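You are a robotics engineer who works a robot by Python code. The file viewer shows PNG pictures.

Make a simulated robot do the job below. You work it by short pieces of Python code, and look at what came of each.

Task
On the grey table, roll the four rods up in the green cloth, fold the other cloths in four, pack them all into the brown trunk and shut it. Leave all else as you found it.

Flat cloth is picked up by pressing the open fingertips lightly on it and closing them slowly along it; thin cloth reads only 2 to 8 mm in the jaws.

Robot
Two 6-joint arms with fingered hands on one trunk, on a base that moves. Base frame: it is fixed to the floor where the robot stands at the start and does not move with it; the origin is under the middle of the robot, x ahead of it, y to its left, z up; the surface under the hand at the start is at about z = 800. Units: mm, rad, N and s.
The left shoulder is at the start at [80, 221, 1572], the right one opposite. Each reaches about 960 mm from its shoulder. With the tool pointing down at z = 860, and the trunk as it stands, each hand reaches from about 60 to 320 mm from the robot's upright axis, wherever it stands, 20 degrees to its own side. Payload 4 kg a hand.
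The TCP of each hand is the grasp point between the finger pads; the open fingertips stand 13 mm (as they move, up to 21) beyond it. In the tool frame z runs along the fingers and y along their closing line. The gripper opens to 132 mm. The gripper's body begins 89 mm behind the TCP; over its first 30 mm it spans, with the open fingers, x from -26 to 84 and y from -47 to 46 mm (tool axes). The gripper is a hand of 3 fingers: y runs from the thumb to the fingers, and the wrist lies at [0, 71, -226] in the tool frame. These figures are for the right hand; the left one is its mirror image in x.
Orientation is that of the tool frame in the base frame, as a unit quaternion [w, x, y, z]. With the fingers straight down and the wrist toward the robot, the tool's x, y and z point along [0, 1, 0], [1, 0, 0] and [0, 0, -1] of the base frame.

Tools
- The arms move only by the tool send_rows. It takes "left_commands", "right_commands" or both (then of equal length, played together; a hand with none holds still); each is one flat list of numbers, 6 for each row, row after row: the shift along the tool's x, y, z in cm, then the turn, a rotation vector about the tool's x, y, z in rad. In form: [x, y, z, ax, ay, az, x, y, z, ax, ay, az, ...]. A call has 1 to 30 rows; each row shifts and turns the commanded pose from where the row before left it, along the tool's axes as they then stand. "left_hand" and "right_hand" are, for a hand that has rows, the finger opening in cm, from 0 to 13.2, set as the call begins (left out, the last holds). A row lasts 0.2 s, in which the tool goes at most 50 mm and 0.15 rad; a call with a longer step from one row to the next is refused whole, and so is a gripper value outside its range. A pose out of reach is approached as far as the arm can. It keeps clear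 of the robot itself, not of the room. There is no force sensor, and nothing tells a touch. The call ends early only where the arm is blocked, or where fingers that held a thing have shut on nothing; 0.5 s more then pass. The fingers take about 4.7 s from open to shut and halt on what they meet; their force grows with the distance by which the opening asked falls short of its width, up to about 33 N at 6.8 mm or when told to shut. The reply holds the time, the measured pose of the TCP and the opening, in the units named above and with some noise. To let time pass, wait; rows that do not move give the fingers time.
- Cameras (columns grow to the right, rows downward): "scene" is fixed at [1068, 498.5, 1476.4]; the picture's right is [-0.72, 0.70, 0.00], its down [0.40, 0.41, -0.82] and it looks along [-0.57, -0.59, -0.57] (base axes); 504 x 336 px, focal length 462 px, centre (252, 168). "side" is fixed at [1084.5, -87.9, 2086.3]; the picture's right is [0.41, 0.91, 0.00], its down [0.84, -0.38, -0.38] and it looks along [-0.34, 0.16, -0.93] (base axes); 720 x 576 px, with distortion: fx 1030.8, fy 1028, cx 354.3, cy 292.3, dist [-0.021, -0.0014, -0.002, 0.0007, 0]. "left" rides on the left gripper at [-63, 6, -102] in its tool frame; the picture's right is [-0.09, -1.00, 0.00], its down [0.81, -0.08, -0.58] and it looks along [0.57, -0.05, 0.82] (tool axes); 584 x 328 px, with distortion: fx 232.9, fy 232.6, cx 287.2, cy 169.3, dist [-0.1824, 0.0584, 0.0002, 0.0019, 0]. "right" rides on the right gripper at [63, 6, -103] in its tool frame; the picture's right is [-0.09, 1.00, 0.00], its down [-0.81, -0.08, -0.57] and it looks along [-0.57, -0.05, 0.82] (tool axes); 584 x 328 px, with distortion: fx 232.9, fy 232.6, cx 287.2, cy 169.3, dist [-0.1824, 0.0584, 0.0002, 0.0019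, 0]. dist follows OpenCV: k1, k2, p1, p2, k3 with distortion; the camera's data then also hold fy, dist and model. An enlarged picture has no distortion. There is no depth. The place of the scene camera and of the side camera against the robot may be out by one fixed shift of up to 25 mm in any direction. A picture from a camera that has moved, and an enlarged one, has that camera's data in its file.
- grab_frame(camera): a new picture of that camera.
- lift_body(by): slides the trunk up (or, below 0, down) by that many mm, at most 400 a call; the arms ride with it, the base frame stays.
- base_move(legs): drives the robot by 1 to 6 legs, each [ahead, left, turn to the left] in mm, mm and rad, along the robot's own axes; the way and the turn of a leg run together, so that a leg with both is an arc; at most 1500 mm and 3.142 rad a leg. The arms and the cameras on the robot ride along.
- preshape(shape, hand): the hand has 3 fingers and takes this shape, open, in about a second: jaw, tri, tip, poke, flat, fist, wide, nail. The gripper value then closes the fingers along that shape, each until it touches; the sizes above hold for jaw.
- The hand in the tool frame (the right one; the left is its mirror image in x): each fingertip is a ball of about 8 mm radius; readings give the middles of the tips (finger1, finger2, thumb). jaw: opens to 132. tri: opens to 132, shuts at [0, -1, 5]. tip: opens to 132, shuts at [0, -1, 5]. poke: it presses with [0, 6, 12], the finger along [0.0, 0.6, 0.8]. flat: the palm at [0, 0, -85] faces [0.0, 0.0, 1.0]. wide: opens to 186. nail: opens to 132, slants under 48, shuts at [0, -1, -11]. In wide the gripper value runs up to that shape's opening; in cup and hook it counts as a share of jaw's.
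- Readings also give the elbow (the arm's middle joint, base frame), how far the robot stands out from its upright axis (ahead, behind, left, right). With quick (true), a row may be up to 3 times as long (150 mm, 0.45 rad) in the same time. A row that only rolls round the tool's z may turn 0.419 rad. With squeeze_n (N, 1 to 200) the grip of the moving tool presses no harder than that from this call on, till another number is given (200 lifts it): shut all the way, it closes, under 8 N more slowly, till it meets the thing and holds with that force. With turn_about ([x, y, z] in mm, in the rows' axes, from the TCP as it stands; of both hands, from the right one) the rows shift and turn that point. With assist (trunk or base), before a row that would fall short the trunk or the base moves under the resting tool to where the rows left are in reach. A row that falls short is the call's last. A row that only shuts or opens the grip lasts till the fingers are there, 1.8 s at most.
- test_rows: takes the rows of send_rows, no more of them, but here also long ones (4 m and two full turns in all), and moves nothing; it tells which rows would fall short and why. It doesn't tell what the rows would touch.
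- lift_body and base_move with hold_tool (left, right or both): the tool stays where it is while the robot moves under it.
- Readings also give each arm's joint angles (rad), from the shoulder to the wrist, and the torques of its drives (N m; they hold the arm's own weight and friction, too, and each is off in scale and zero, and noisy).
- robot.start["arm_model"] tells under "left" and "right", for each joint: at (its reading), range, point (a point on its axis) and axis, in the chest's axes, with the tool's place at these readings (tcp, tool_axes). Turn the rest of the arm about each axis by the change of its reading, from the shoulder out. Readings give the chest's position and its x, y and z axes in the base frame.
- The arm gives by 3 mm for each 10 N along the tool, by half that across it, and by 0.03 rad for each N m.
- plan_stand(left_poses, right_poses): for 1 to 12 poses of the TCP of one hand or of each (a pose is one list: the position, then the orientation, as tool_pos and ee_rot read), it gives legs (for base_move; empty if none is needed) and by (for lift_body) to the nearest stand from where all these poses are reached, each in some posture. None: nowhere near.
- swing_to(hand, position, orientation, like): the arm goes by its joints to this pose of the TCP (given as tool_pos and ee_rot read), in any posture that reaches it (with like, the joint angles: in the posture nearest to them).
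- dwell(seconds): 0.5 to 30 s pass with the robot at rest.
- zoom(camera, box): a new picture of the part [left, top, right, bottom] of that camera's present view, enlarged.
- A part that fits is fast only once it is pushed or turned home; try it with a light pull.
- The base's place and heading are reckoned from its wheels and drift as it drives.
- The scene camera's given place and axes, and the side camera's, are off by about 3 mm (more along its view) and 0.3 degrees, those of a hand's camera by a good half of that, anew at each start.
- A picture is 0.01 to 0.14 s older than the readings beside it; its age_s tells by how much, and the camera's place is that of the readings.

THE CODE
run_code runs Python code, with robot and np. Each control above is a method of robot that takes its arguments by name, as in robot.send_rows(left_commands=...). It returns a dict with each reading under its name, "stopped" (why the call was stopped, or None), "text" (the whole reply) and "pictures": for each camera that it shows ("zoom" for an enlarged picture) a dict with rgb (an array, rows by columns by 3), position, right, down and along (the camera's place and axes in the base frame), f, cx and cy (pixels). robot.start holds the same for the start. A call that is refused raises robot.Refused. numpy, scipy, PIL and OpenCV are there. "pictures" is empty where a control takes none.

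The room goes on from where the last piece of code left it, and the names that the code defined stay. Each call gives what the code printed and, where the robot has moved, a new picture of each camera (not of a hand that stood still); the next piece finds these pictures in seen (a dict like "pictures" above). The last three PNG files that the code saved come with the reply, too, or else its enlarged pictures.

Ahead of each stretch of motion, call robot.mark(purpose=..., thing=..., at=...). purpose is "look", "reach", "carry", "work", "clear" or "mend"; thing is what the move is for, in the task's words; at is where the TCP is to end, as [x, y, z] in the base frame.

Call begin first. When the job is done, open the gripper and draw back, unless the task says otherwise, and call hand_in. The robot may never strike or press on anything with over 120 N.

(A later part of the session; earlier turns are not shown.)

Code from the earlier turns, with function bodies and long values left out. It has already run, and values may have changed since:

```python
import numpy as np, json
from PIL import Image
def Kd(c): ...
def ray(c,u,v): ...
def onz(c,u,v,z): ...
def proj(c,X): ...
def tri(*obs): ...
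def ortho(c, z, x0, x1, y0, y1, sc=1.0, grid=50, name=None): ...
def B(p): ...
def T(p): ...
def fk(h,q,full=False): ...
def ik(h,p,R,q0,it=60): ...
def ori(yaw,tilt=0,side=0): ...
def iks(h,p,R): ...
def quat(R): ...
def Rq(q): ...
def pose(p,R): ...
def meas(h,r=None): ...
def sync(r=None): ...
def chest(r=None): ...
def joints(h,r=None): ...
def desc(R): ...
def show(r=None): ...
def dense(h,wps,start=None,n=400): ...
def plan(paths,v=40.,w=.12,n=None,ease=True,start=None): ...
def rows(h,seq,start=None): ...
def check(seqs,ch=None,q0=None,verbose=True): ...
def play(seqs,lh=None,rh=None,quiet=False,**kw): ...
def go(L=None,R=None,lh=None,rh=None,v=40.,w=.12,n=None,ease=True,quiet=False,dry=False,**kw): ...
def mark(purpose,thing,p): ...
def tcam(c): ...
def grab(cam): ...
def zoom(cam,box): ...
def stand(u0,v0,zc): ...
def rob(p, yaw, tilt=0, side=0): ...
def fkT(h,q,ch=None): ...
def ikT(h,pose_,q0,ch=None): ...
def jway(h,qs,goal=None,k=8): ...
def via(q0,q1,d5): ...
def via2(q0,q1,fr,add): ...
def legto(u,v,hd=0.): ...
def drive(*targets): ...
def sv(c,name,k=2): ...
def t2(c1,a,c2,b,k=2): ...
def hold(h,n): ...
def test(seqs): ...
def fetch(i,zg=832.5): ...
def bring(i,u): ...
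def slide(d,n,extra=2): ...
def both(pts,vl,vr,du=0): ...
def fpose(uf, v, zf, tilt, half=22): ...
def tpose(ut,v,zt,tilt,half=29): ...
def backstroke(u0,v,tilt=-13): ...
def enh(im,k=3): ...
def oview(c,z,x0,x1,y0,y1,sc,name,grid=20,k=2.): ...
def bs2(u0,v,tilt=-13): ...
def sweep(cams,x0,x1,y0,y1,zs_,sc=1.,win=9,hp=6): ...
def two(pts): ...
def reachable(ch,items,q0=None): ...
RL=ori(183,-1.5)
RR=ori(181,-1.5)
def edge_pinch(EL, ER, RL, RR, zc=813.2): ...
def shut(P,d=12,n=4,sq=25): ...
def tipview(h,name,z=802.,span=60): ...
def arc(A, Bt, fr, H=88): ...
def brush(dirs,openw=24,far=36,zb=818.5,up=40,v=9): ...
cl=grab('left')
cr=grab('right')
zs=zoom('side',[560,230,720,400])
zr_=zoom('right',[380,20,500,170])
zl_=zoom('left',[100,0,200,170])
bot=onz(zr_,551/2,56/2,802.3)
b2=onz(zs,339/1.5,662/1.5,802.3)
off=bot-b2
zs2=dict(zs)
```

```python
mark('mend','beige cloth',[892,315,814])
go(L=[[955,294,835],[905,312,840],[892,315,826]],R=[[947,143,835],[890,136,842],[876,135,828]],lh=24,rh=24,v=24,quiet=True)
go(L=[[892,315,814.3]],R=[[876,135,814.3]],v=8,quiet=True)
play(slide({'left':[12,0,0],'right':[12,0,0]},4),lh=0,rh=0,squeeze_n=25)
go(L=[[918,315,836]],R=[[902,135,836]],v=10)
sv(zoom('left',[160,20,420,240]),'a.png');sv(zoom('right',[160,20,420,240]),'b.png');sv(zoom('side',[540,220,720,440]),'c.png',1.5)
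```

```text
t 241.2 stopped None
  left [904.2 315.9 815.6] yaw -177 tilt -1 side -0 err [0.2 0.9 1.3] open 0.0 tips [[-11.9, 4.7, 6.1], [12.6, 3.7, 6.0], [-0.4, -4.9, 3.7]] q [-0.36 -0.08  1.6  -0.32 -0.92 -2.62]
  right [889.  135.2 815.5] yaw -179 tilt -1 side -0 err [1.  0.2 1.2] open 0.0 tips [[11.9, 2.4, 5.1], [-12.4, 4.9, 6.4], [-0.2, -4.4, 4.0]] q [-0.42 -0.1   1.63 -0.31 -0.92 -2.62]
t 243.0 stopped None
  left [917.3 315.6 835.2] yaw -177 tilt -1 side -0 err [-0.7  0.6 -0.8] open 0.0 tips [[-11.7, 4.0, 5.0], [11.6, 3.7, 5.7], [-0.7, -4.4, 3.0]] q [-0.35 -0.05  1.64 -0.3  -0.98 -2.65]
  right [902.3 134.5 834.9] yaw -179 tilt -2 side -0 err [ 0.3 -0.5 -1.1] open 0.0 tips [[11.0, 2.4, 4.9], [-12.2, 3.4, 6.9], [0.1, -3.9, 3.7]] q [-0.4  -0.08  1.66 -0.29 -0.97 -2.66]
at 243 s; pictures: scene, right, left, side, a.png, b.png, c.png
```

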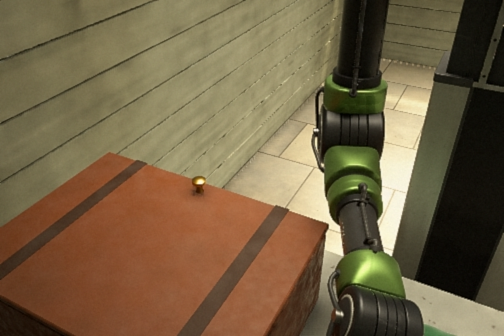

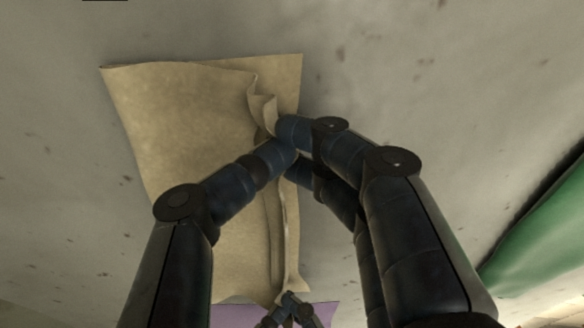

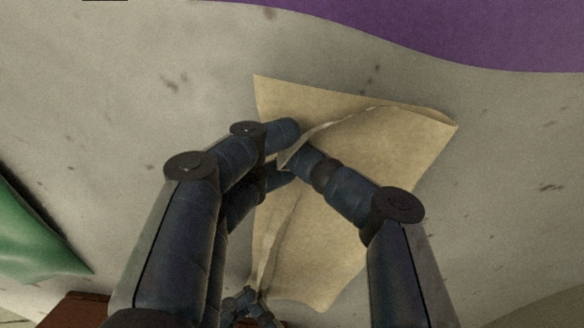

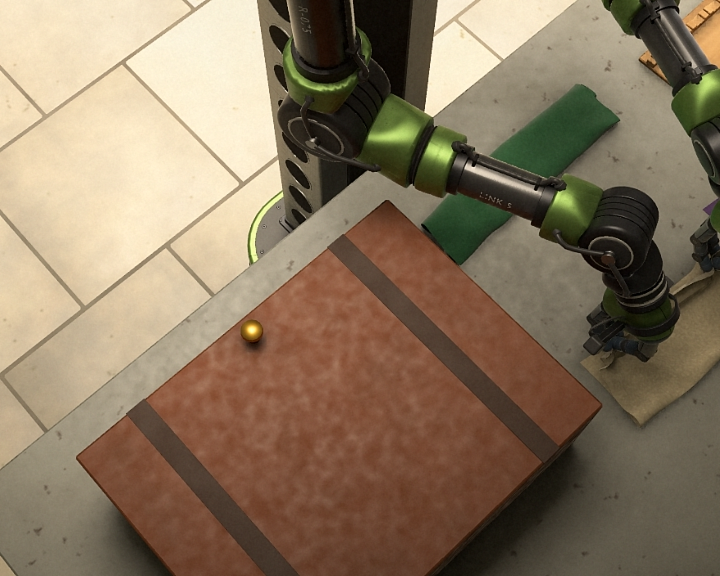

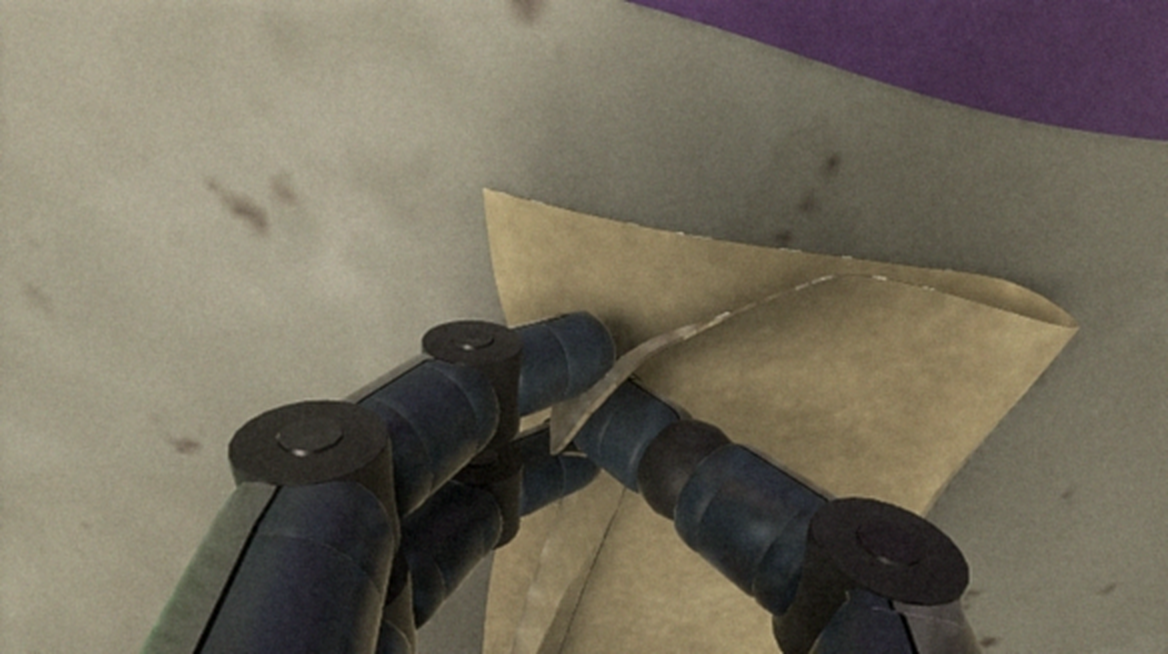

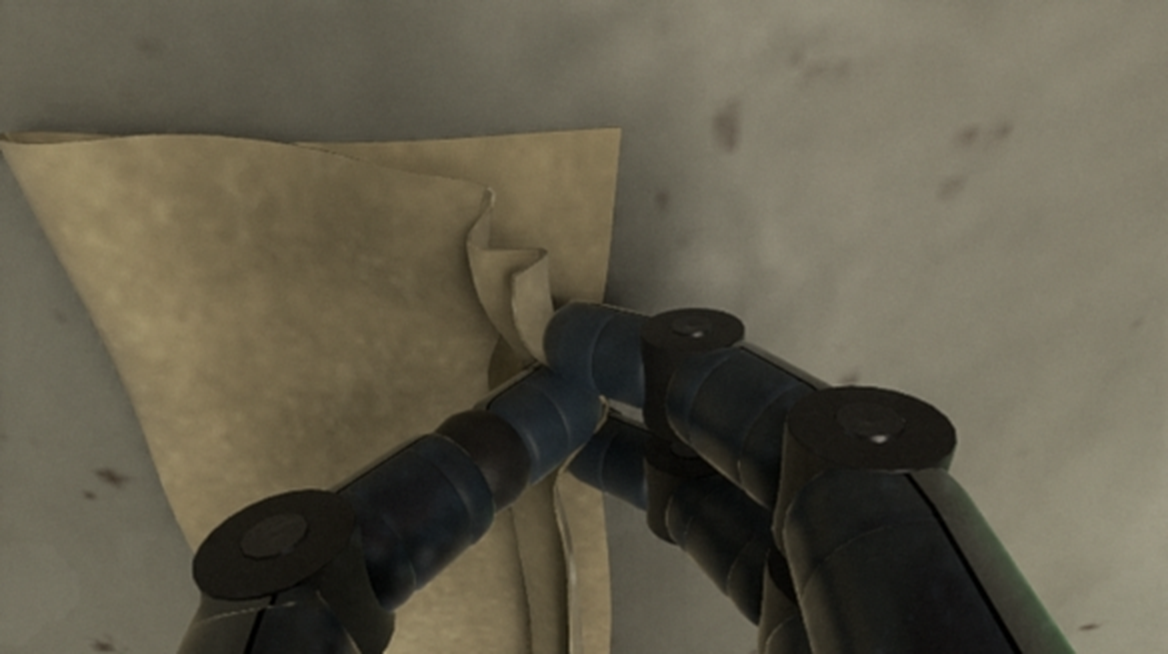

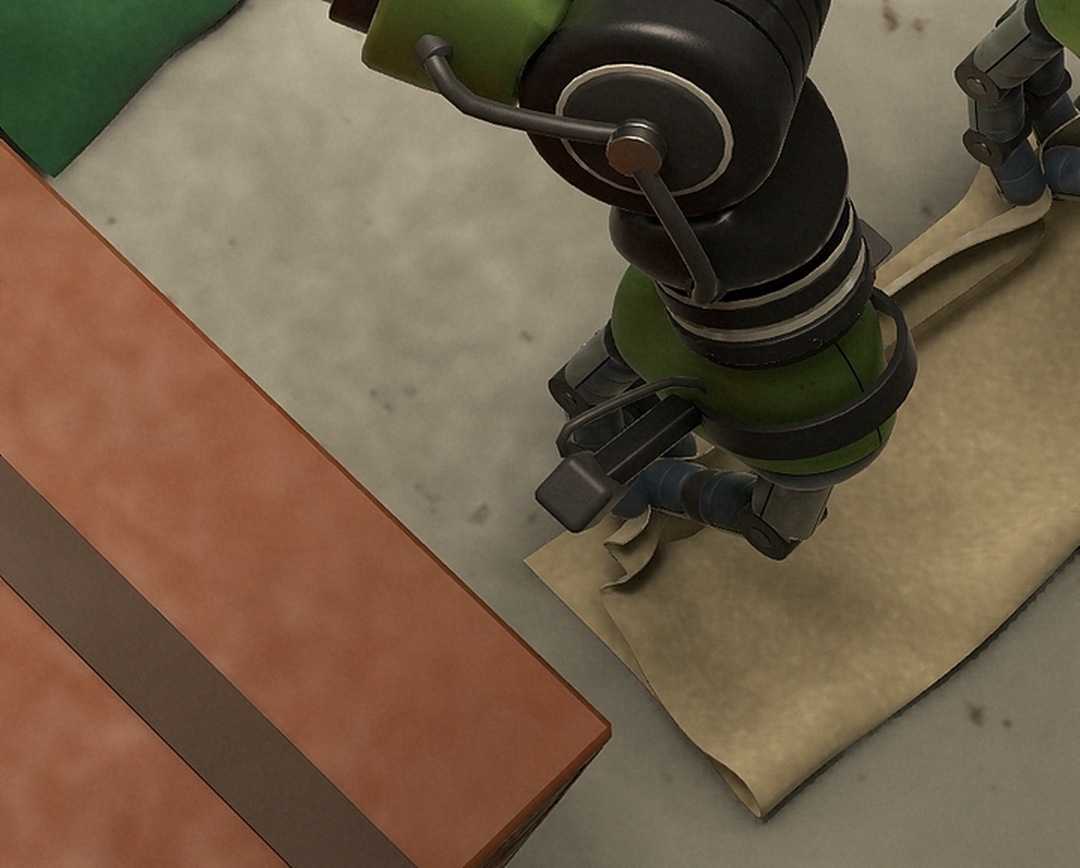

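```python
show()
```

```text
t 243.0 stopped None
  left [917.3 315.6 835.2] yaw -177 tilt -1 side -0 err [-0.7  0.6 -0.8] open 0.0 tips [[-11.7, 4.0, 5.0], [11.6, 3.7, 5.7], [-0.7, -4.4, 3.0]] q [-0.35 -0.05  1.64 -0.3  -0.98 -2.65]
  right [902.3 134.5 834.9] yaw -179 tilt -2 side -0 err [ 0.3 -0.5 -1.1] open 0.0 tips [[11.0, 2.4, 4.9], [-12.2, 3.4, 6.9], [0.1, -3.9, 3.7]] q [-0.4  -0.08  1.66 -0.29 -0.97 -2.66]
at 243 s; pictures: none, as the robot has not moved
```

```python
cs=grab('side');sv(cs,'a.png',1.5)
cl=grab('left');cr=grab('right')
im=np.vstack([cl['rgb'],cr['rgb']]);Image.fromarray(im).resize((1168,1312),Image.LANCZOS).save('b.png')
cc=grab('scene');sv(cc,'c.png',2.2)
```

```text
at 243 s; pictures: a.png, b.png, c.png
```

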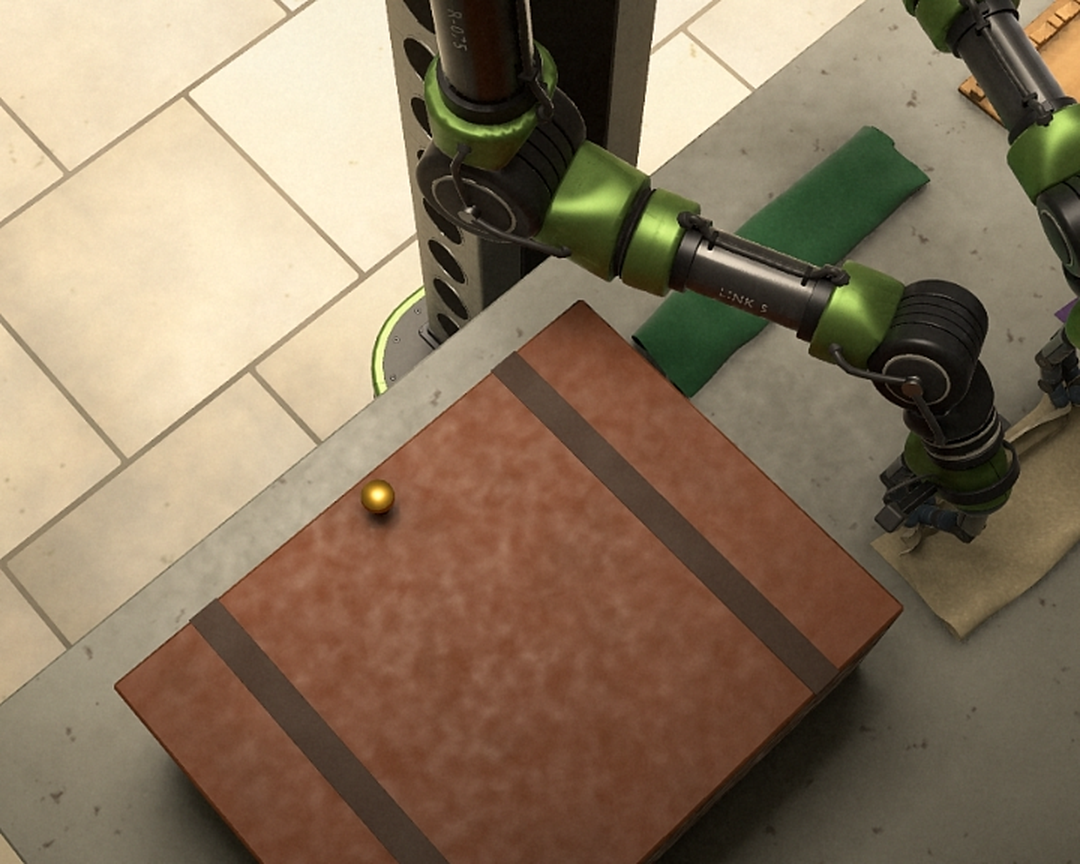

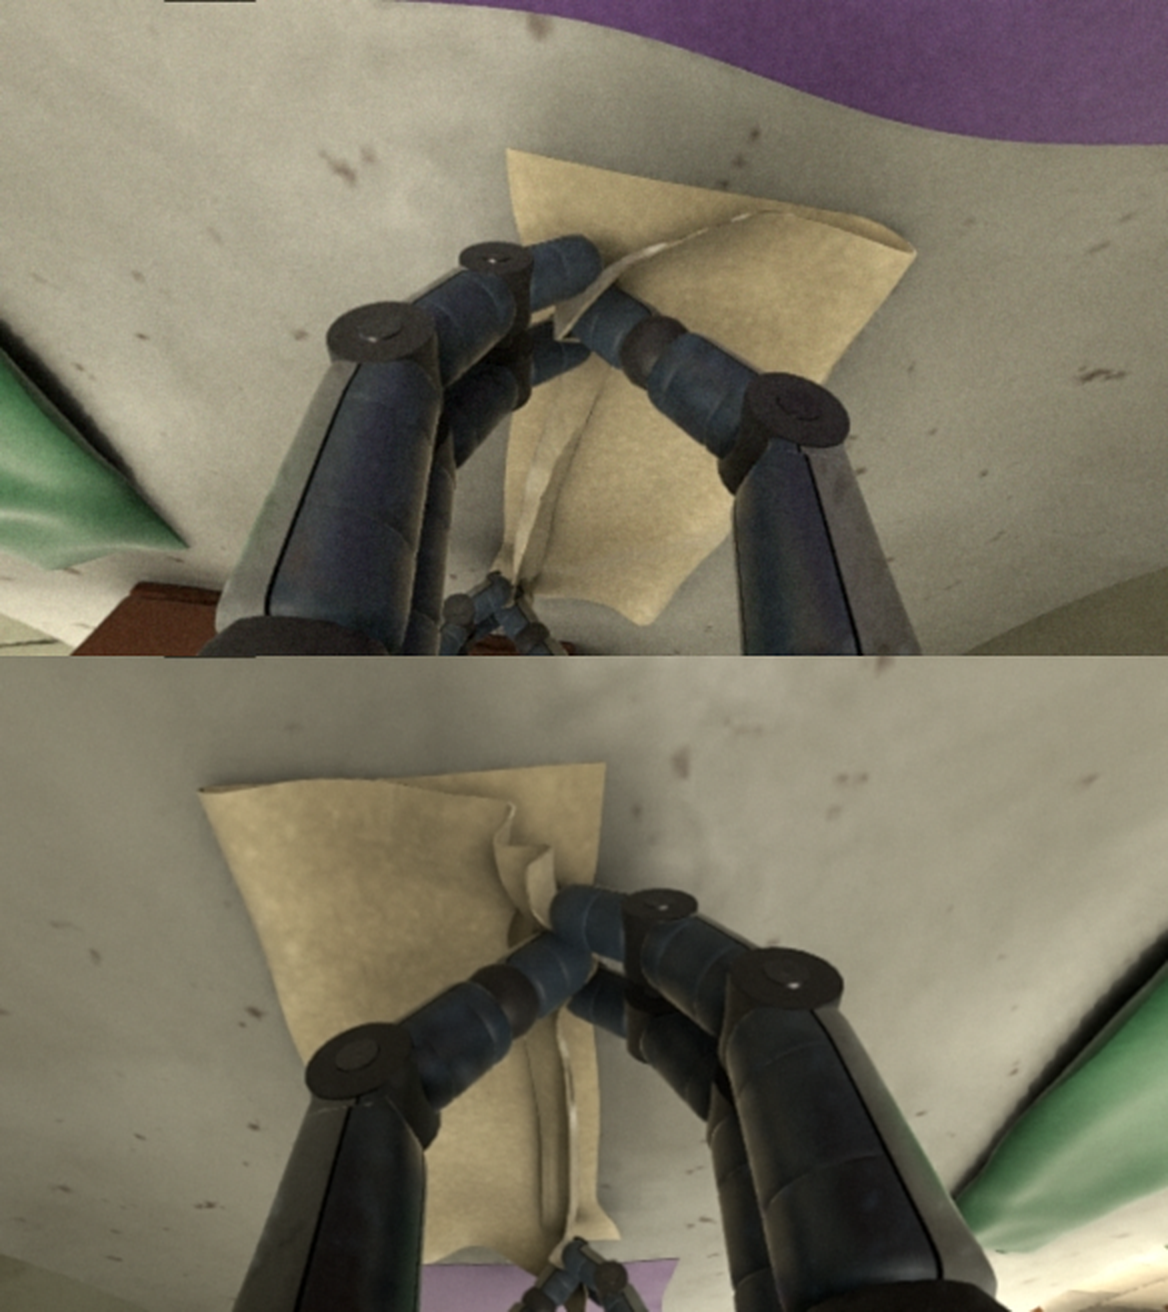

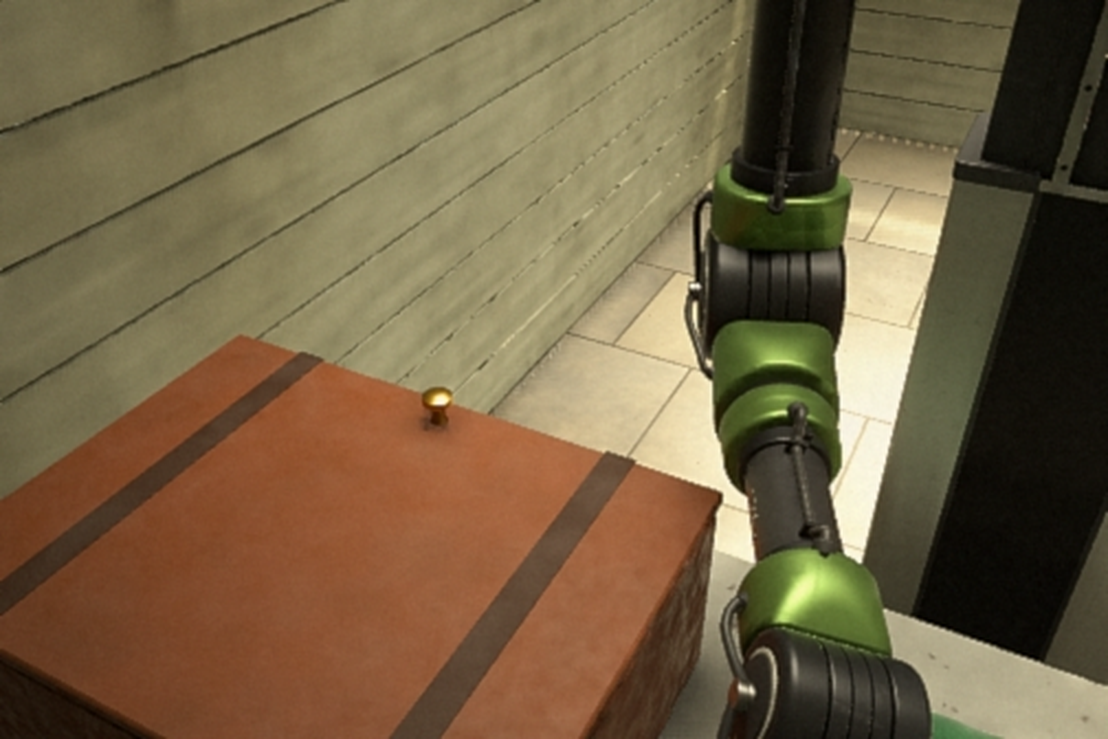

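```python
def lr(pts,vl=315,vr=135,du=-16): return dict(L=[([p[0],vl,p[1]],RL) for p in pts],R=[([p[0]+du,vr,p[1]],RR) for p in pts])
W=lr([(965,880),(1015,918),(1055,897),(1092,858)])
go(**W,dry=True,v=22)
mark('mend','beige cloth',[1092,315,858])
go(**W,v=22)
cl=grab('left');cr=grab('right')
im=np.vstack([cl['rgb'],cr['rgb']]);Image.fromarray(im).resize((1168,1312),Image.LANCZOS).save('b.png')
oview(cl,802,840,1140,200,420,3,'a.png');oview(cr,802,840,1140,30,250,3,'c.png');
```

```text
left 13 rows; ik err 0.0 margins [1.52 1.13 0.94 2.57 0.87 0.21] max dq 0.11 end [-0.24  0.45  1.04 -0.24 -0.85 -2.75]
right 13 rows; ik err 0.0 margins [1.48 1.1  0.91 2.58 0.86 0.18] max dq 0.11 end [-0.27  0.4   1.11 -0.2  -0.87 -2.81]
t 246.0 stopped None
  left [1091.7  315.5  857.1] yaw -177 tilt -1 side -0 err [-0.3  0.5 -0.9] open 0.0 tips [[-11.7, 4.0, 5.0], [11.6, 3.7, 5.7], [-0.7, -4.4, 3.0]] q [-0.24  0.42  1.08 -0.24 -0.87 -2.76]
  right [1075.7  134.3  857.6] yaw -179 tilt -2 side -0 err [-0.3 -0.7 -0.4] open 0.0 tips [[11.0, 2.4, 4.9], [-12.2, 3.4, 6.9], [0.1, -3.9, 3.7]] q [-0.27  0.38  1.15 -0.21 -0.88 -2.8 ]
at 246 s; pictures: scene, right, left, side, b.png, a.png, c.png
```

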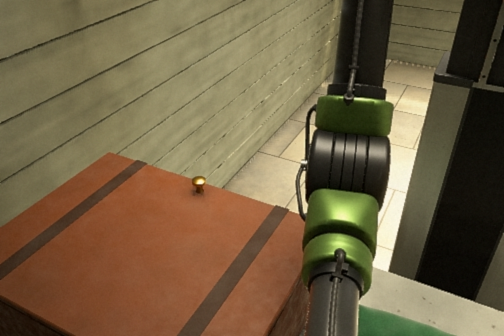

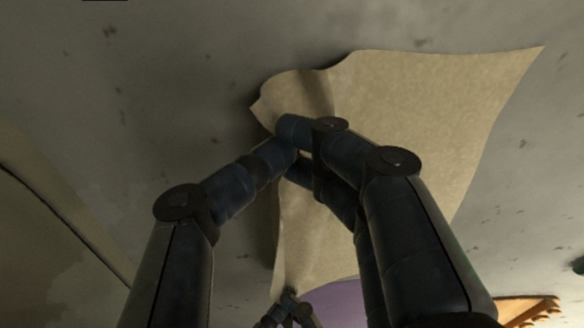

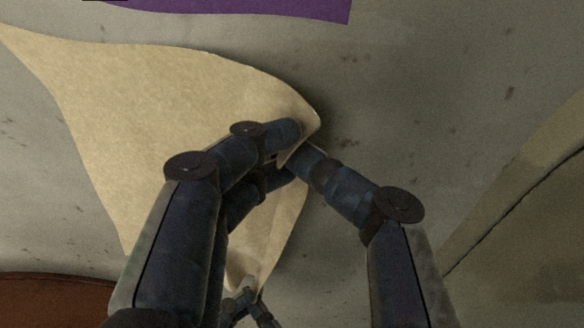

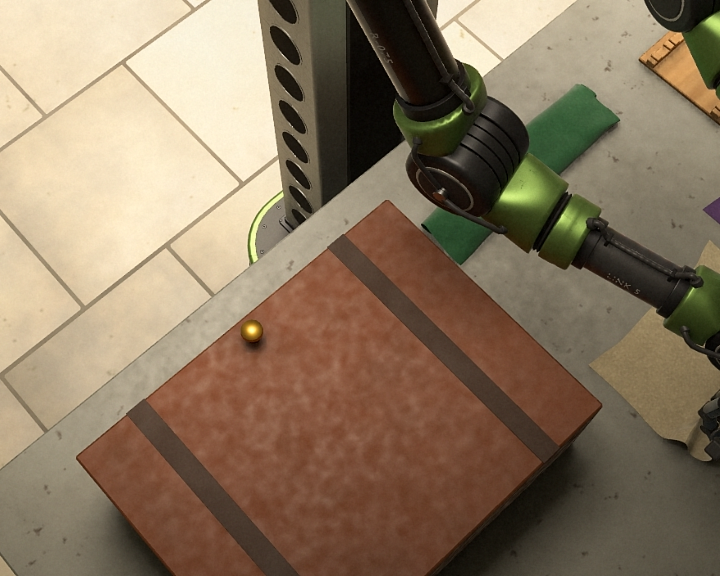

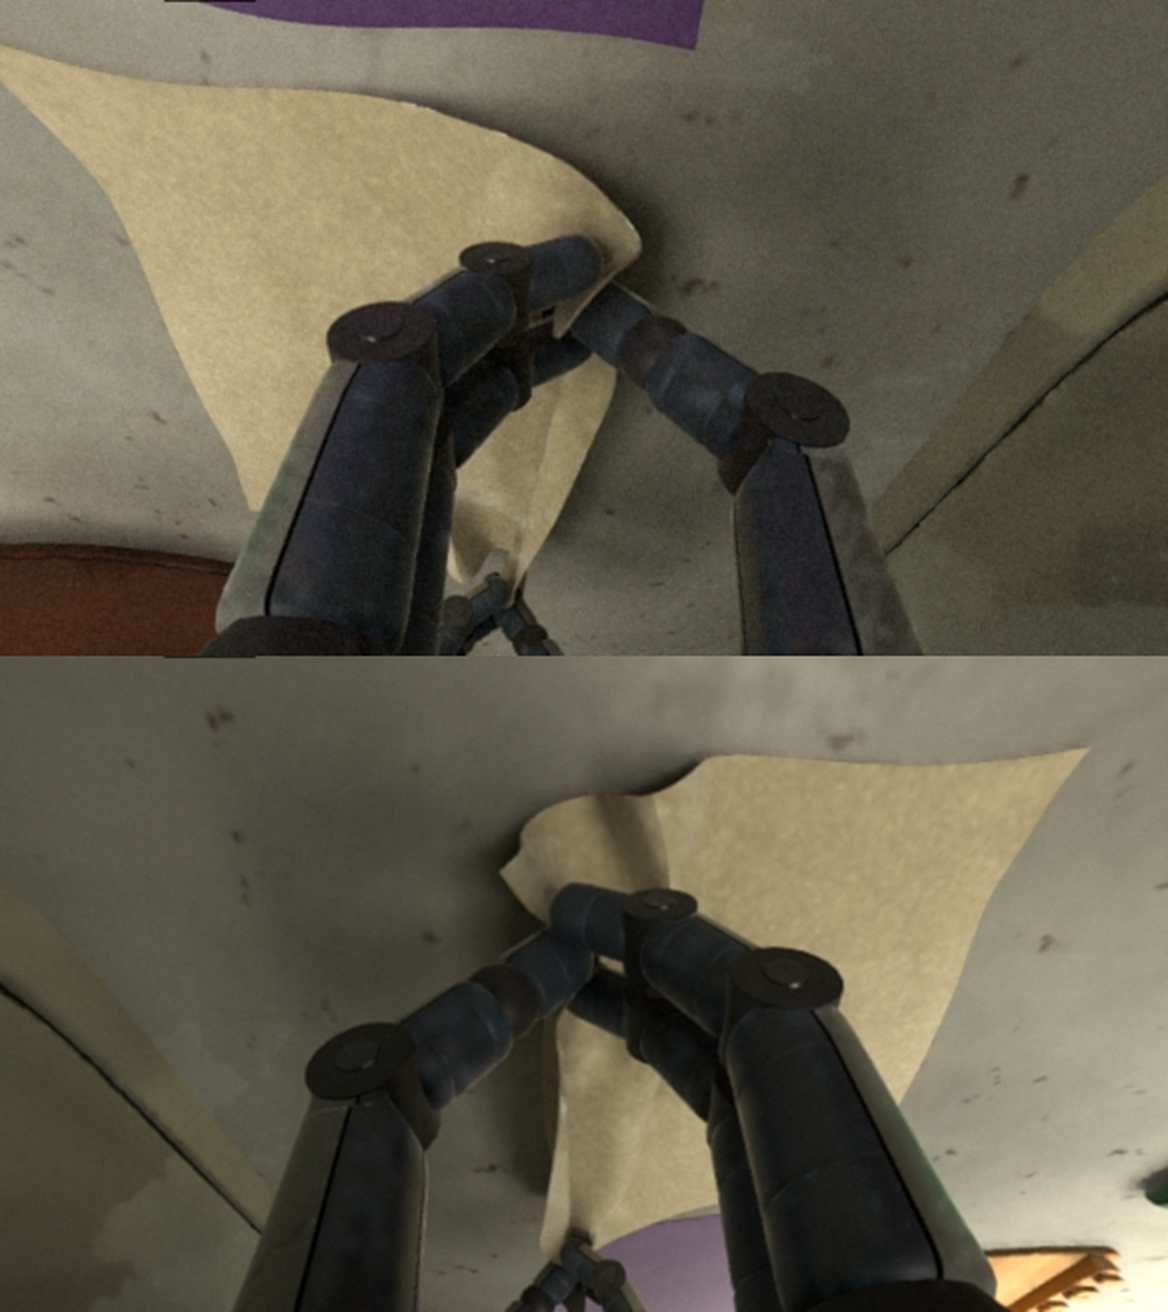

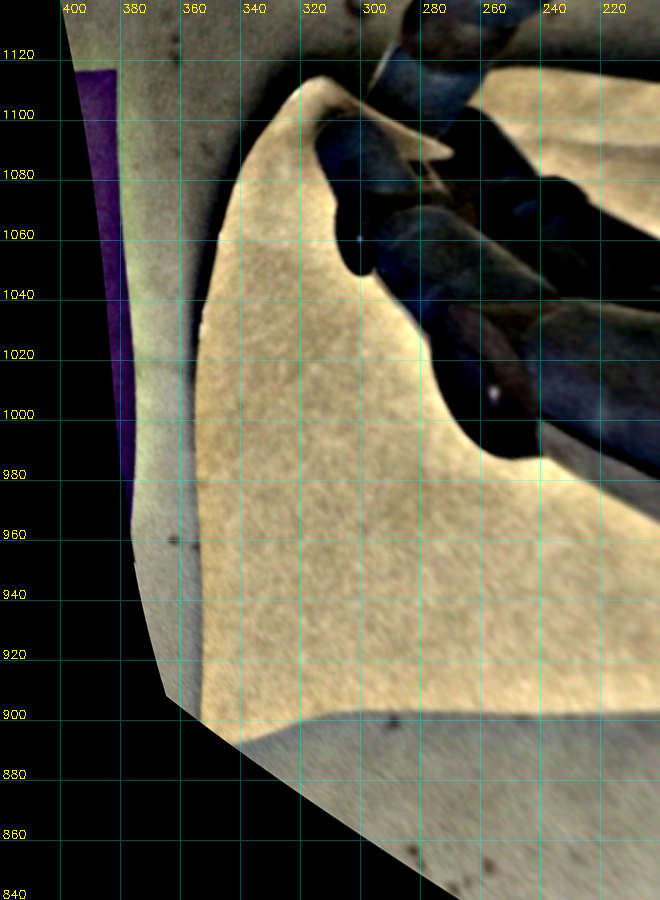

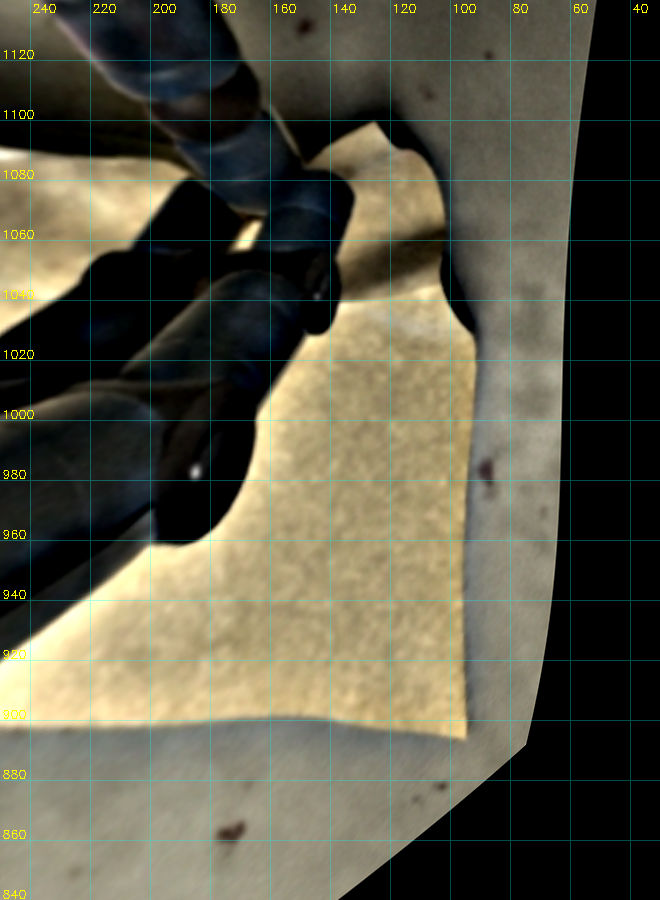

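```python
RL=ori(181,-1.5);RR=ori(180,-1.5)
W=dict(L=[([1040,317,866],RL),([990,317,858],RL),([948,316,834],RL)],R=[([1032,137,866],RR),([985,138,858],RR),([945,138,834],RR)])
mark('work','beige cloth',[930,316,820])
go(**W,v=20)
cl=grab('left');cr=grab('right')
im=np.vstack([cl['rgb'],cr['rgb']]);Image.fromarray(im).resize((1168,1312),Image.LANCZOS).save('b.png')
oview(cl,802,840,1080,200,420,3,'a.png');oview(cr,802,840,1080,30,250,3,'c.png');
```

```text
t 248.6 stopped None
  left [948.2 316.4 833. ] yaw -179 tilt -1 side -0 err [ 0.2  0.4 -1. ] open 0.0 tips [[-11.7, 4.0, 5.0], [11.6, 3.7, 5.7], [-0.7, -4.4, 3.0]] q [-0.32  0.02  1.55 -0.26 -0.94 -2.72]
  right [945.  137.1 832.9] yaw -180 tilt -2 side -0 err [ 0.  -0.9 -1.1] open 0.0 tips [[11.0, 2.4, 4.9], [-12.2, 3.4, 6.9], [0.1, -3.9, 3.7]] q [-0.37  0.04  1.54 -0.28 -0.95 -2.68]
at 249 s; pictures: scene, right, left, side, b.png, a.png, c.png
```

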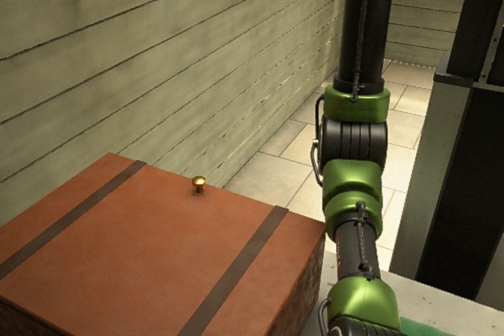

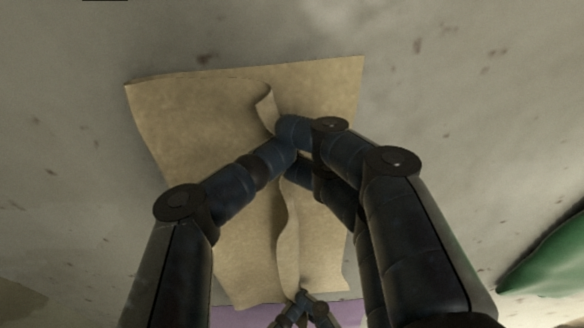

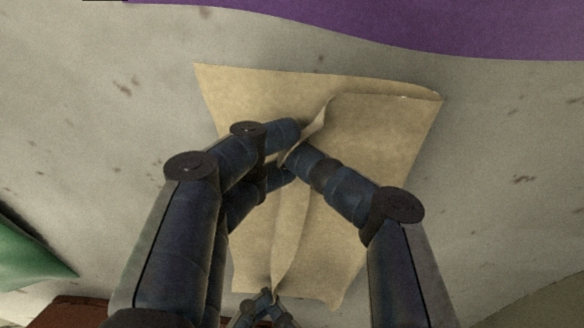

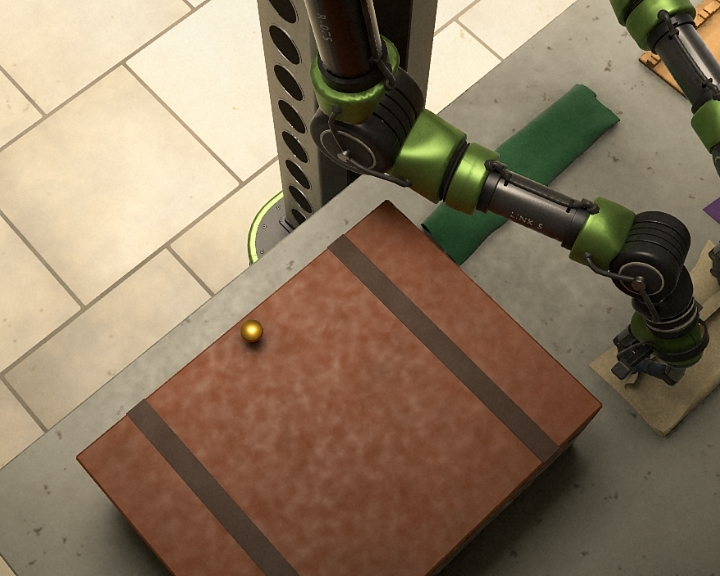

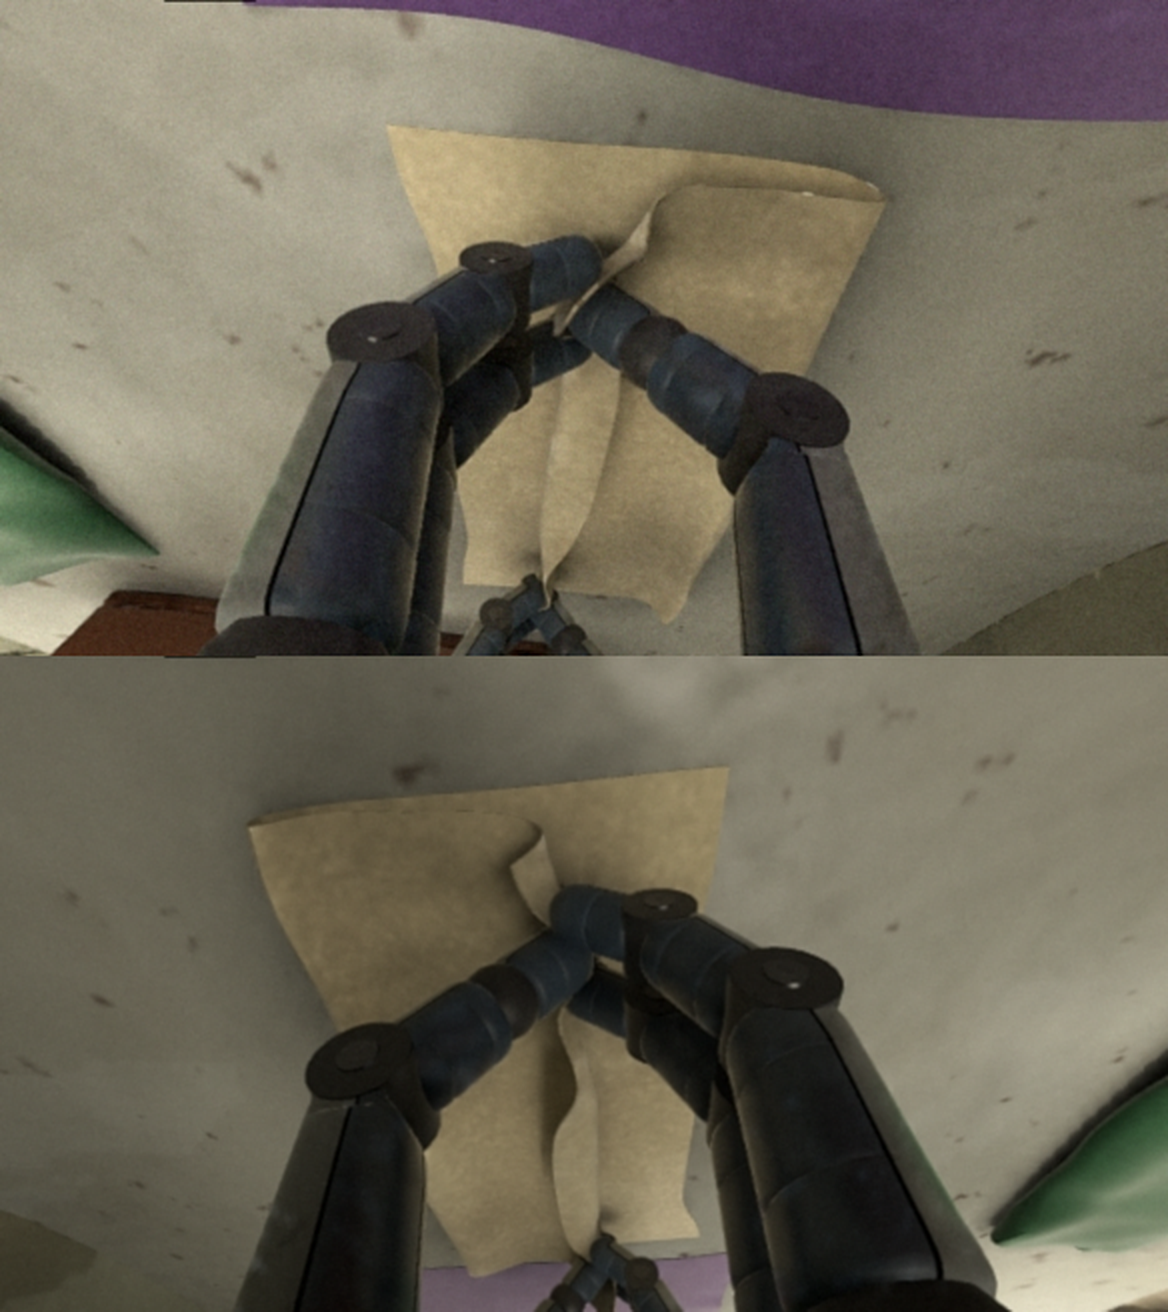

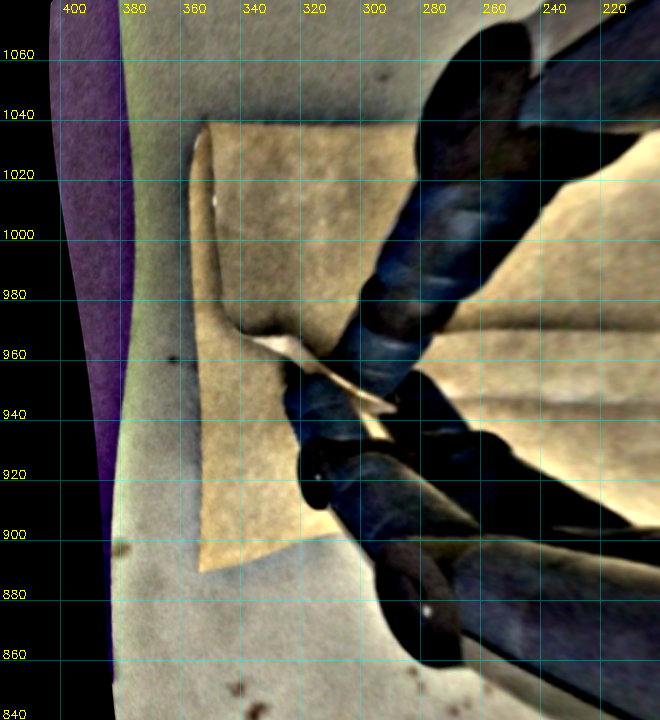

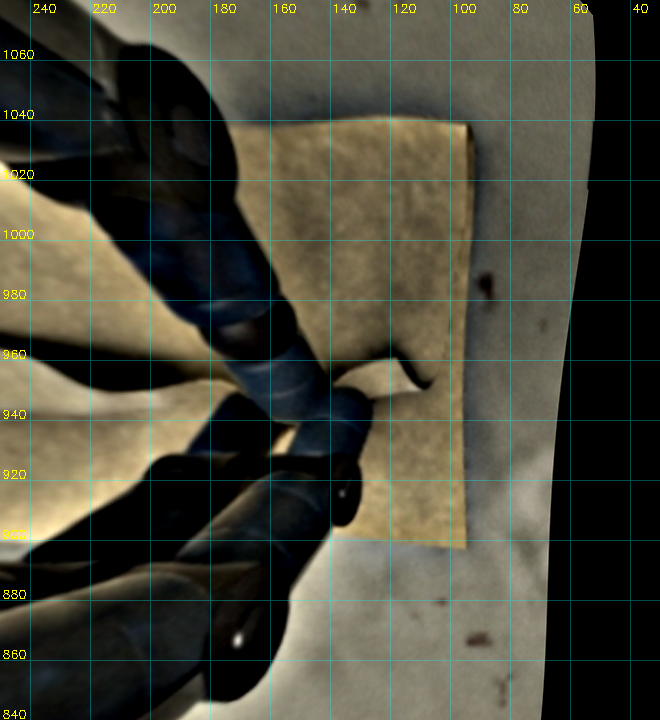

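```python
go(L=[([927,318,820.5],RL)],R=[([924,137,820.5],RR)],v=10,quiet=True)
mark('clear','beige cloth',[905,318,850])
play(slide({'left':[-8,0,0],'right':[-8,0,0]},4,1),lh=24,rh=24)
cl=grab('left');cr=grab('right')
im=np.vstack([cl['rgb'],cr['rgb']]);Image.fromarray(im).resize((1168,1312),Image.LANCZOS).save('b.png')
oview(cl,802,840,1080,200,420,3,'a.png');oview(cr,802,840,1080,30,250,3,'c.png');
```

```text
t 252.2 stopped None
  left [918.4 318.7 820. ] yaw -179 tilt -1 side -0 err [-0.6  0.7 -0.5] open 26.5 tips [[-11.7, 20.5, 4.6], [12.3, 20.9, 4.7], [0.3, -21.9, 3.8]] q [-0.34 -0.05  1.59 -0.28 -0.92 -2.69]
  right [915.9 136.5 819.1] yaw -180 tilt -2 side -0 err [-0.1 -0.5 -1.4] open 25.5 tips [[12.0, 20.3, 5.1], [-11.6, 20.0, 4.8], [-0.6, -21.6, 3.7]] q [-0.39 -0.03  1.57 -0.3  -0.93 -2.64]
at 252 s; pictures: scene, right, left, side, b.png, a.png, c.png
```

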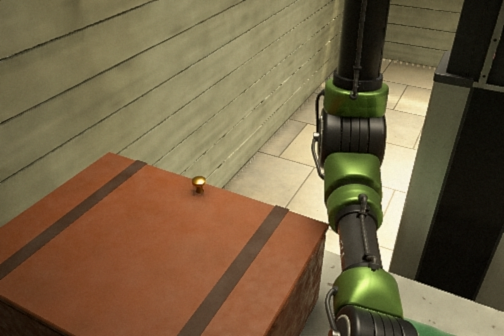

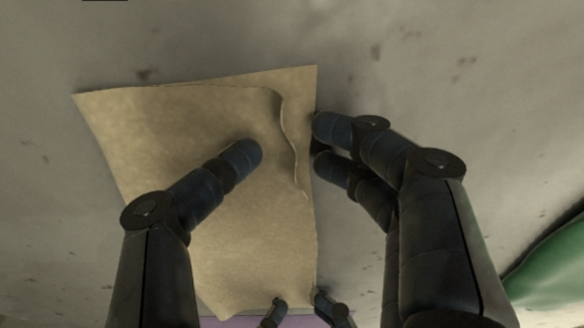

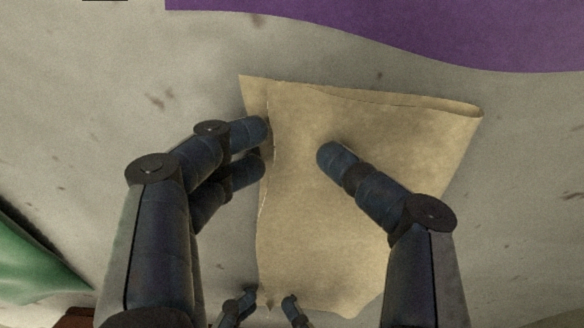

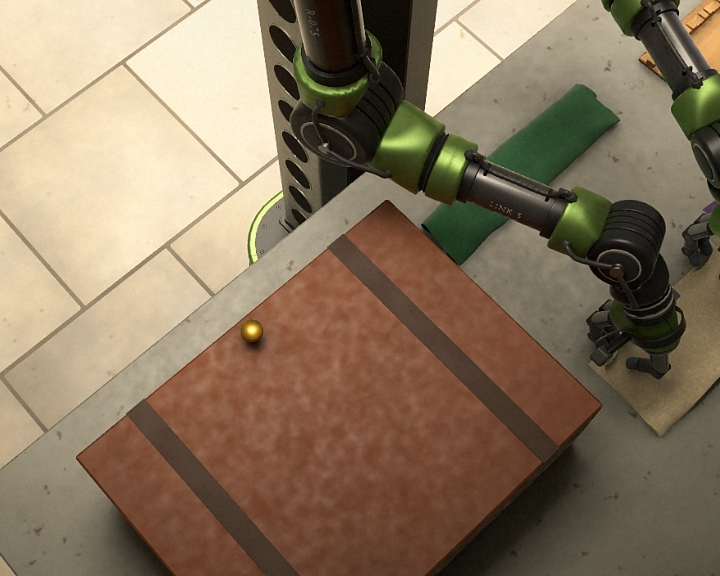

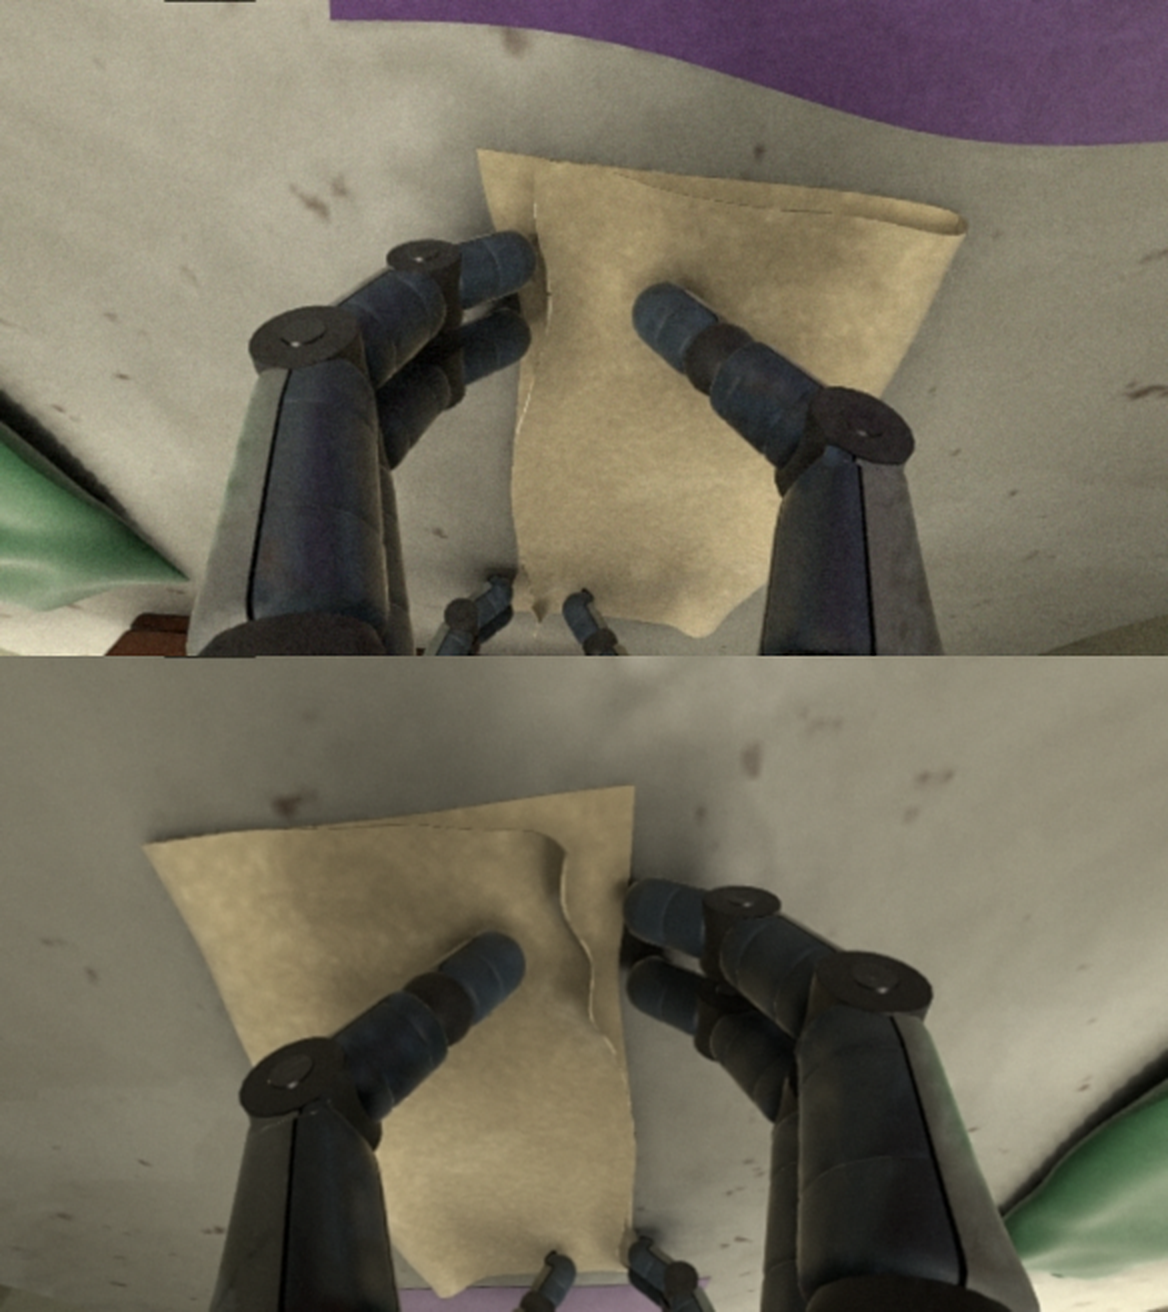

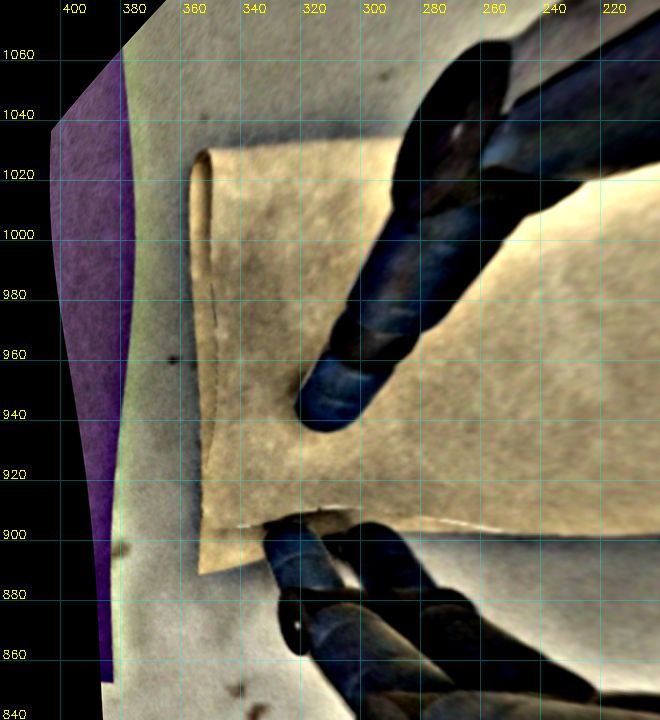

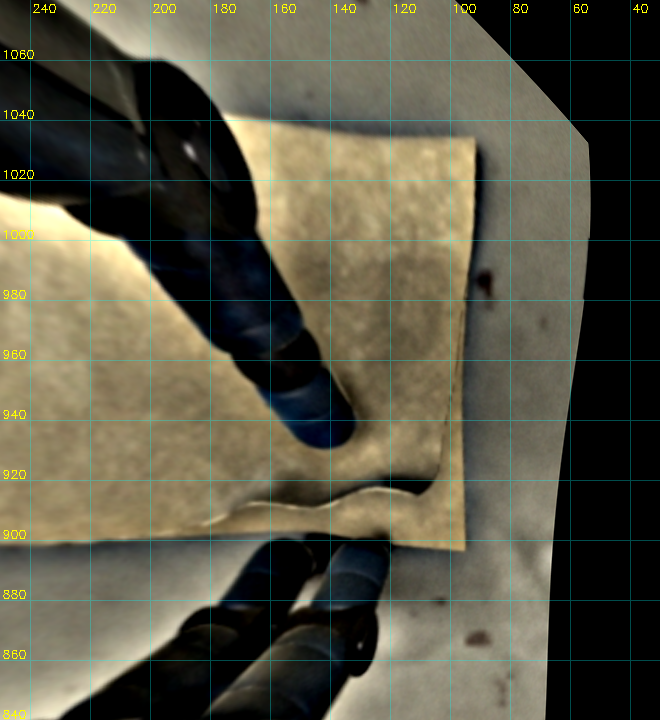

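```python
go(L=[([905,323,819.5],RL),([893,326,819.5],RL),([886,327,835],RL),([880,327,885],RL)],R=[([903,129,819.5],RR),([888,124,819.5],RR),([881,122,835],RR),([875,122,885],RR)],v=12)
cl=grab('left');cr=grab('right')
im=np.vstack([cl['rgb'],cr['rgb']]);Image.fromarray(im).resize((1168,1312),Image.LANCZOS).save('b.png')
oview(cl,803,840,1080,200,420,3,'a.png');oview(cr,803,840,1080,30,250,3,'c.png');
```

```text
t 254.8 stopped None
  left [879.8 327.3 883.8] yaw -179 tilt -1 side -0 err [-0.2  0.3 -1.2] open 26.2 tips [[-11.7, 20.5, 4.6], [12.3, 19.8, 4.3], [0.3, -21.9, 3.8]] q [-0.35 -0.16  1.89 -0.26 -1.1  -2.73]
  right [874.8 121.3 883.7] yaw -180 tilt -2 side -0 err [-0.2 -0.7 -1.3] open 25.5 tips [[12.0, 20.3, 5.1], [-11.6, 20.0, 4.8], [-0.6, -21.6, 3.7]] q [-0.4  -0.16  1.88 -0.27 -1.11 -2.7 ]
at 255 s; pictures: scene, right, left, side, b.png, a.png, c.png
```

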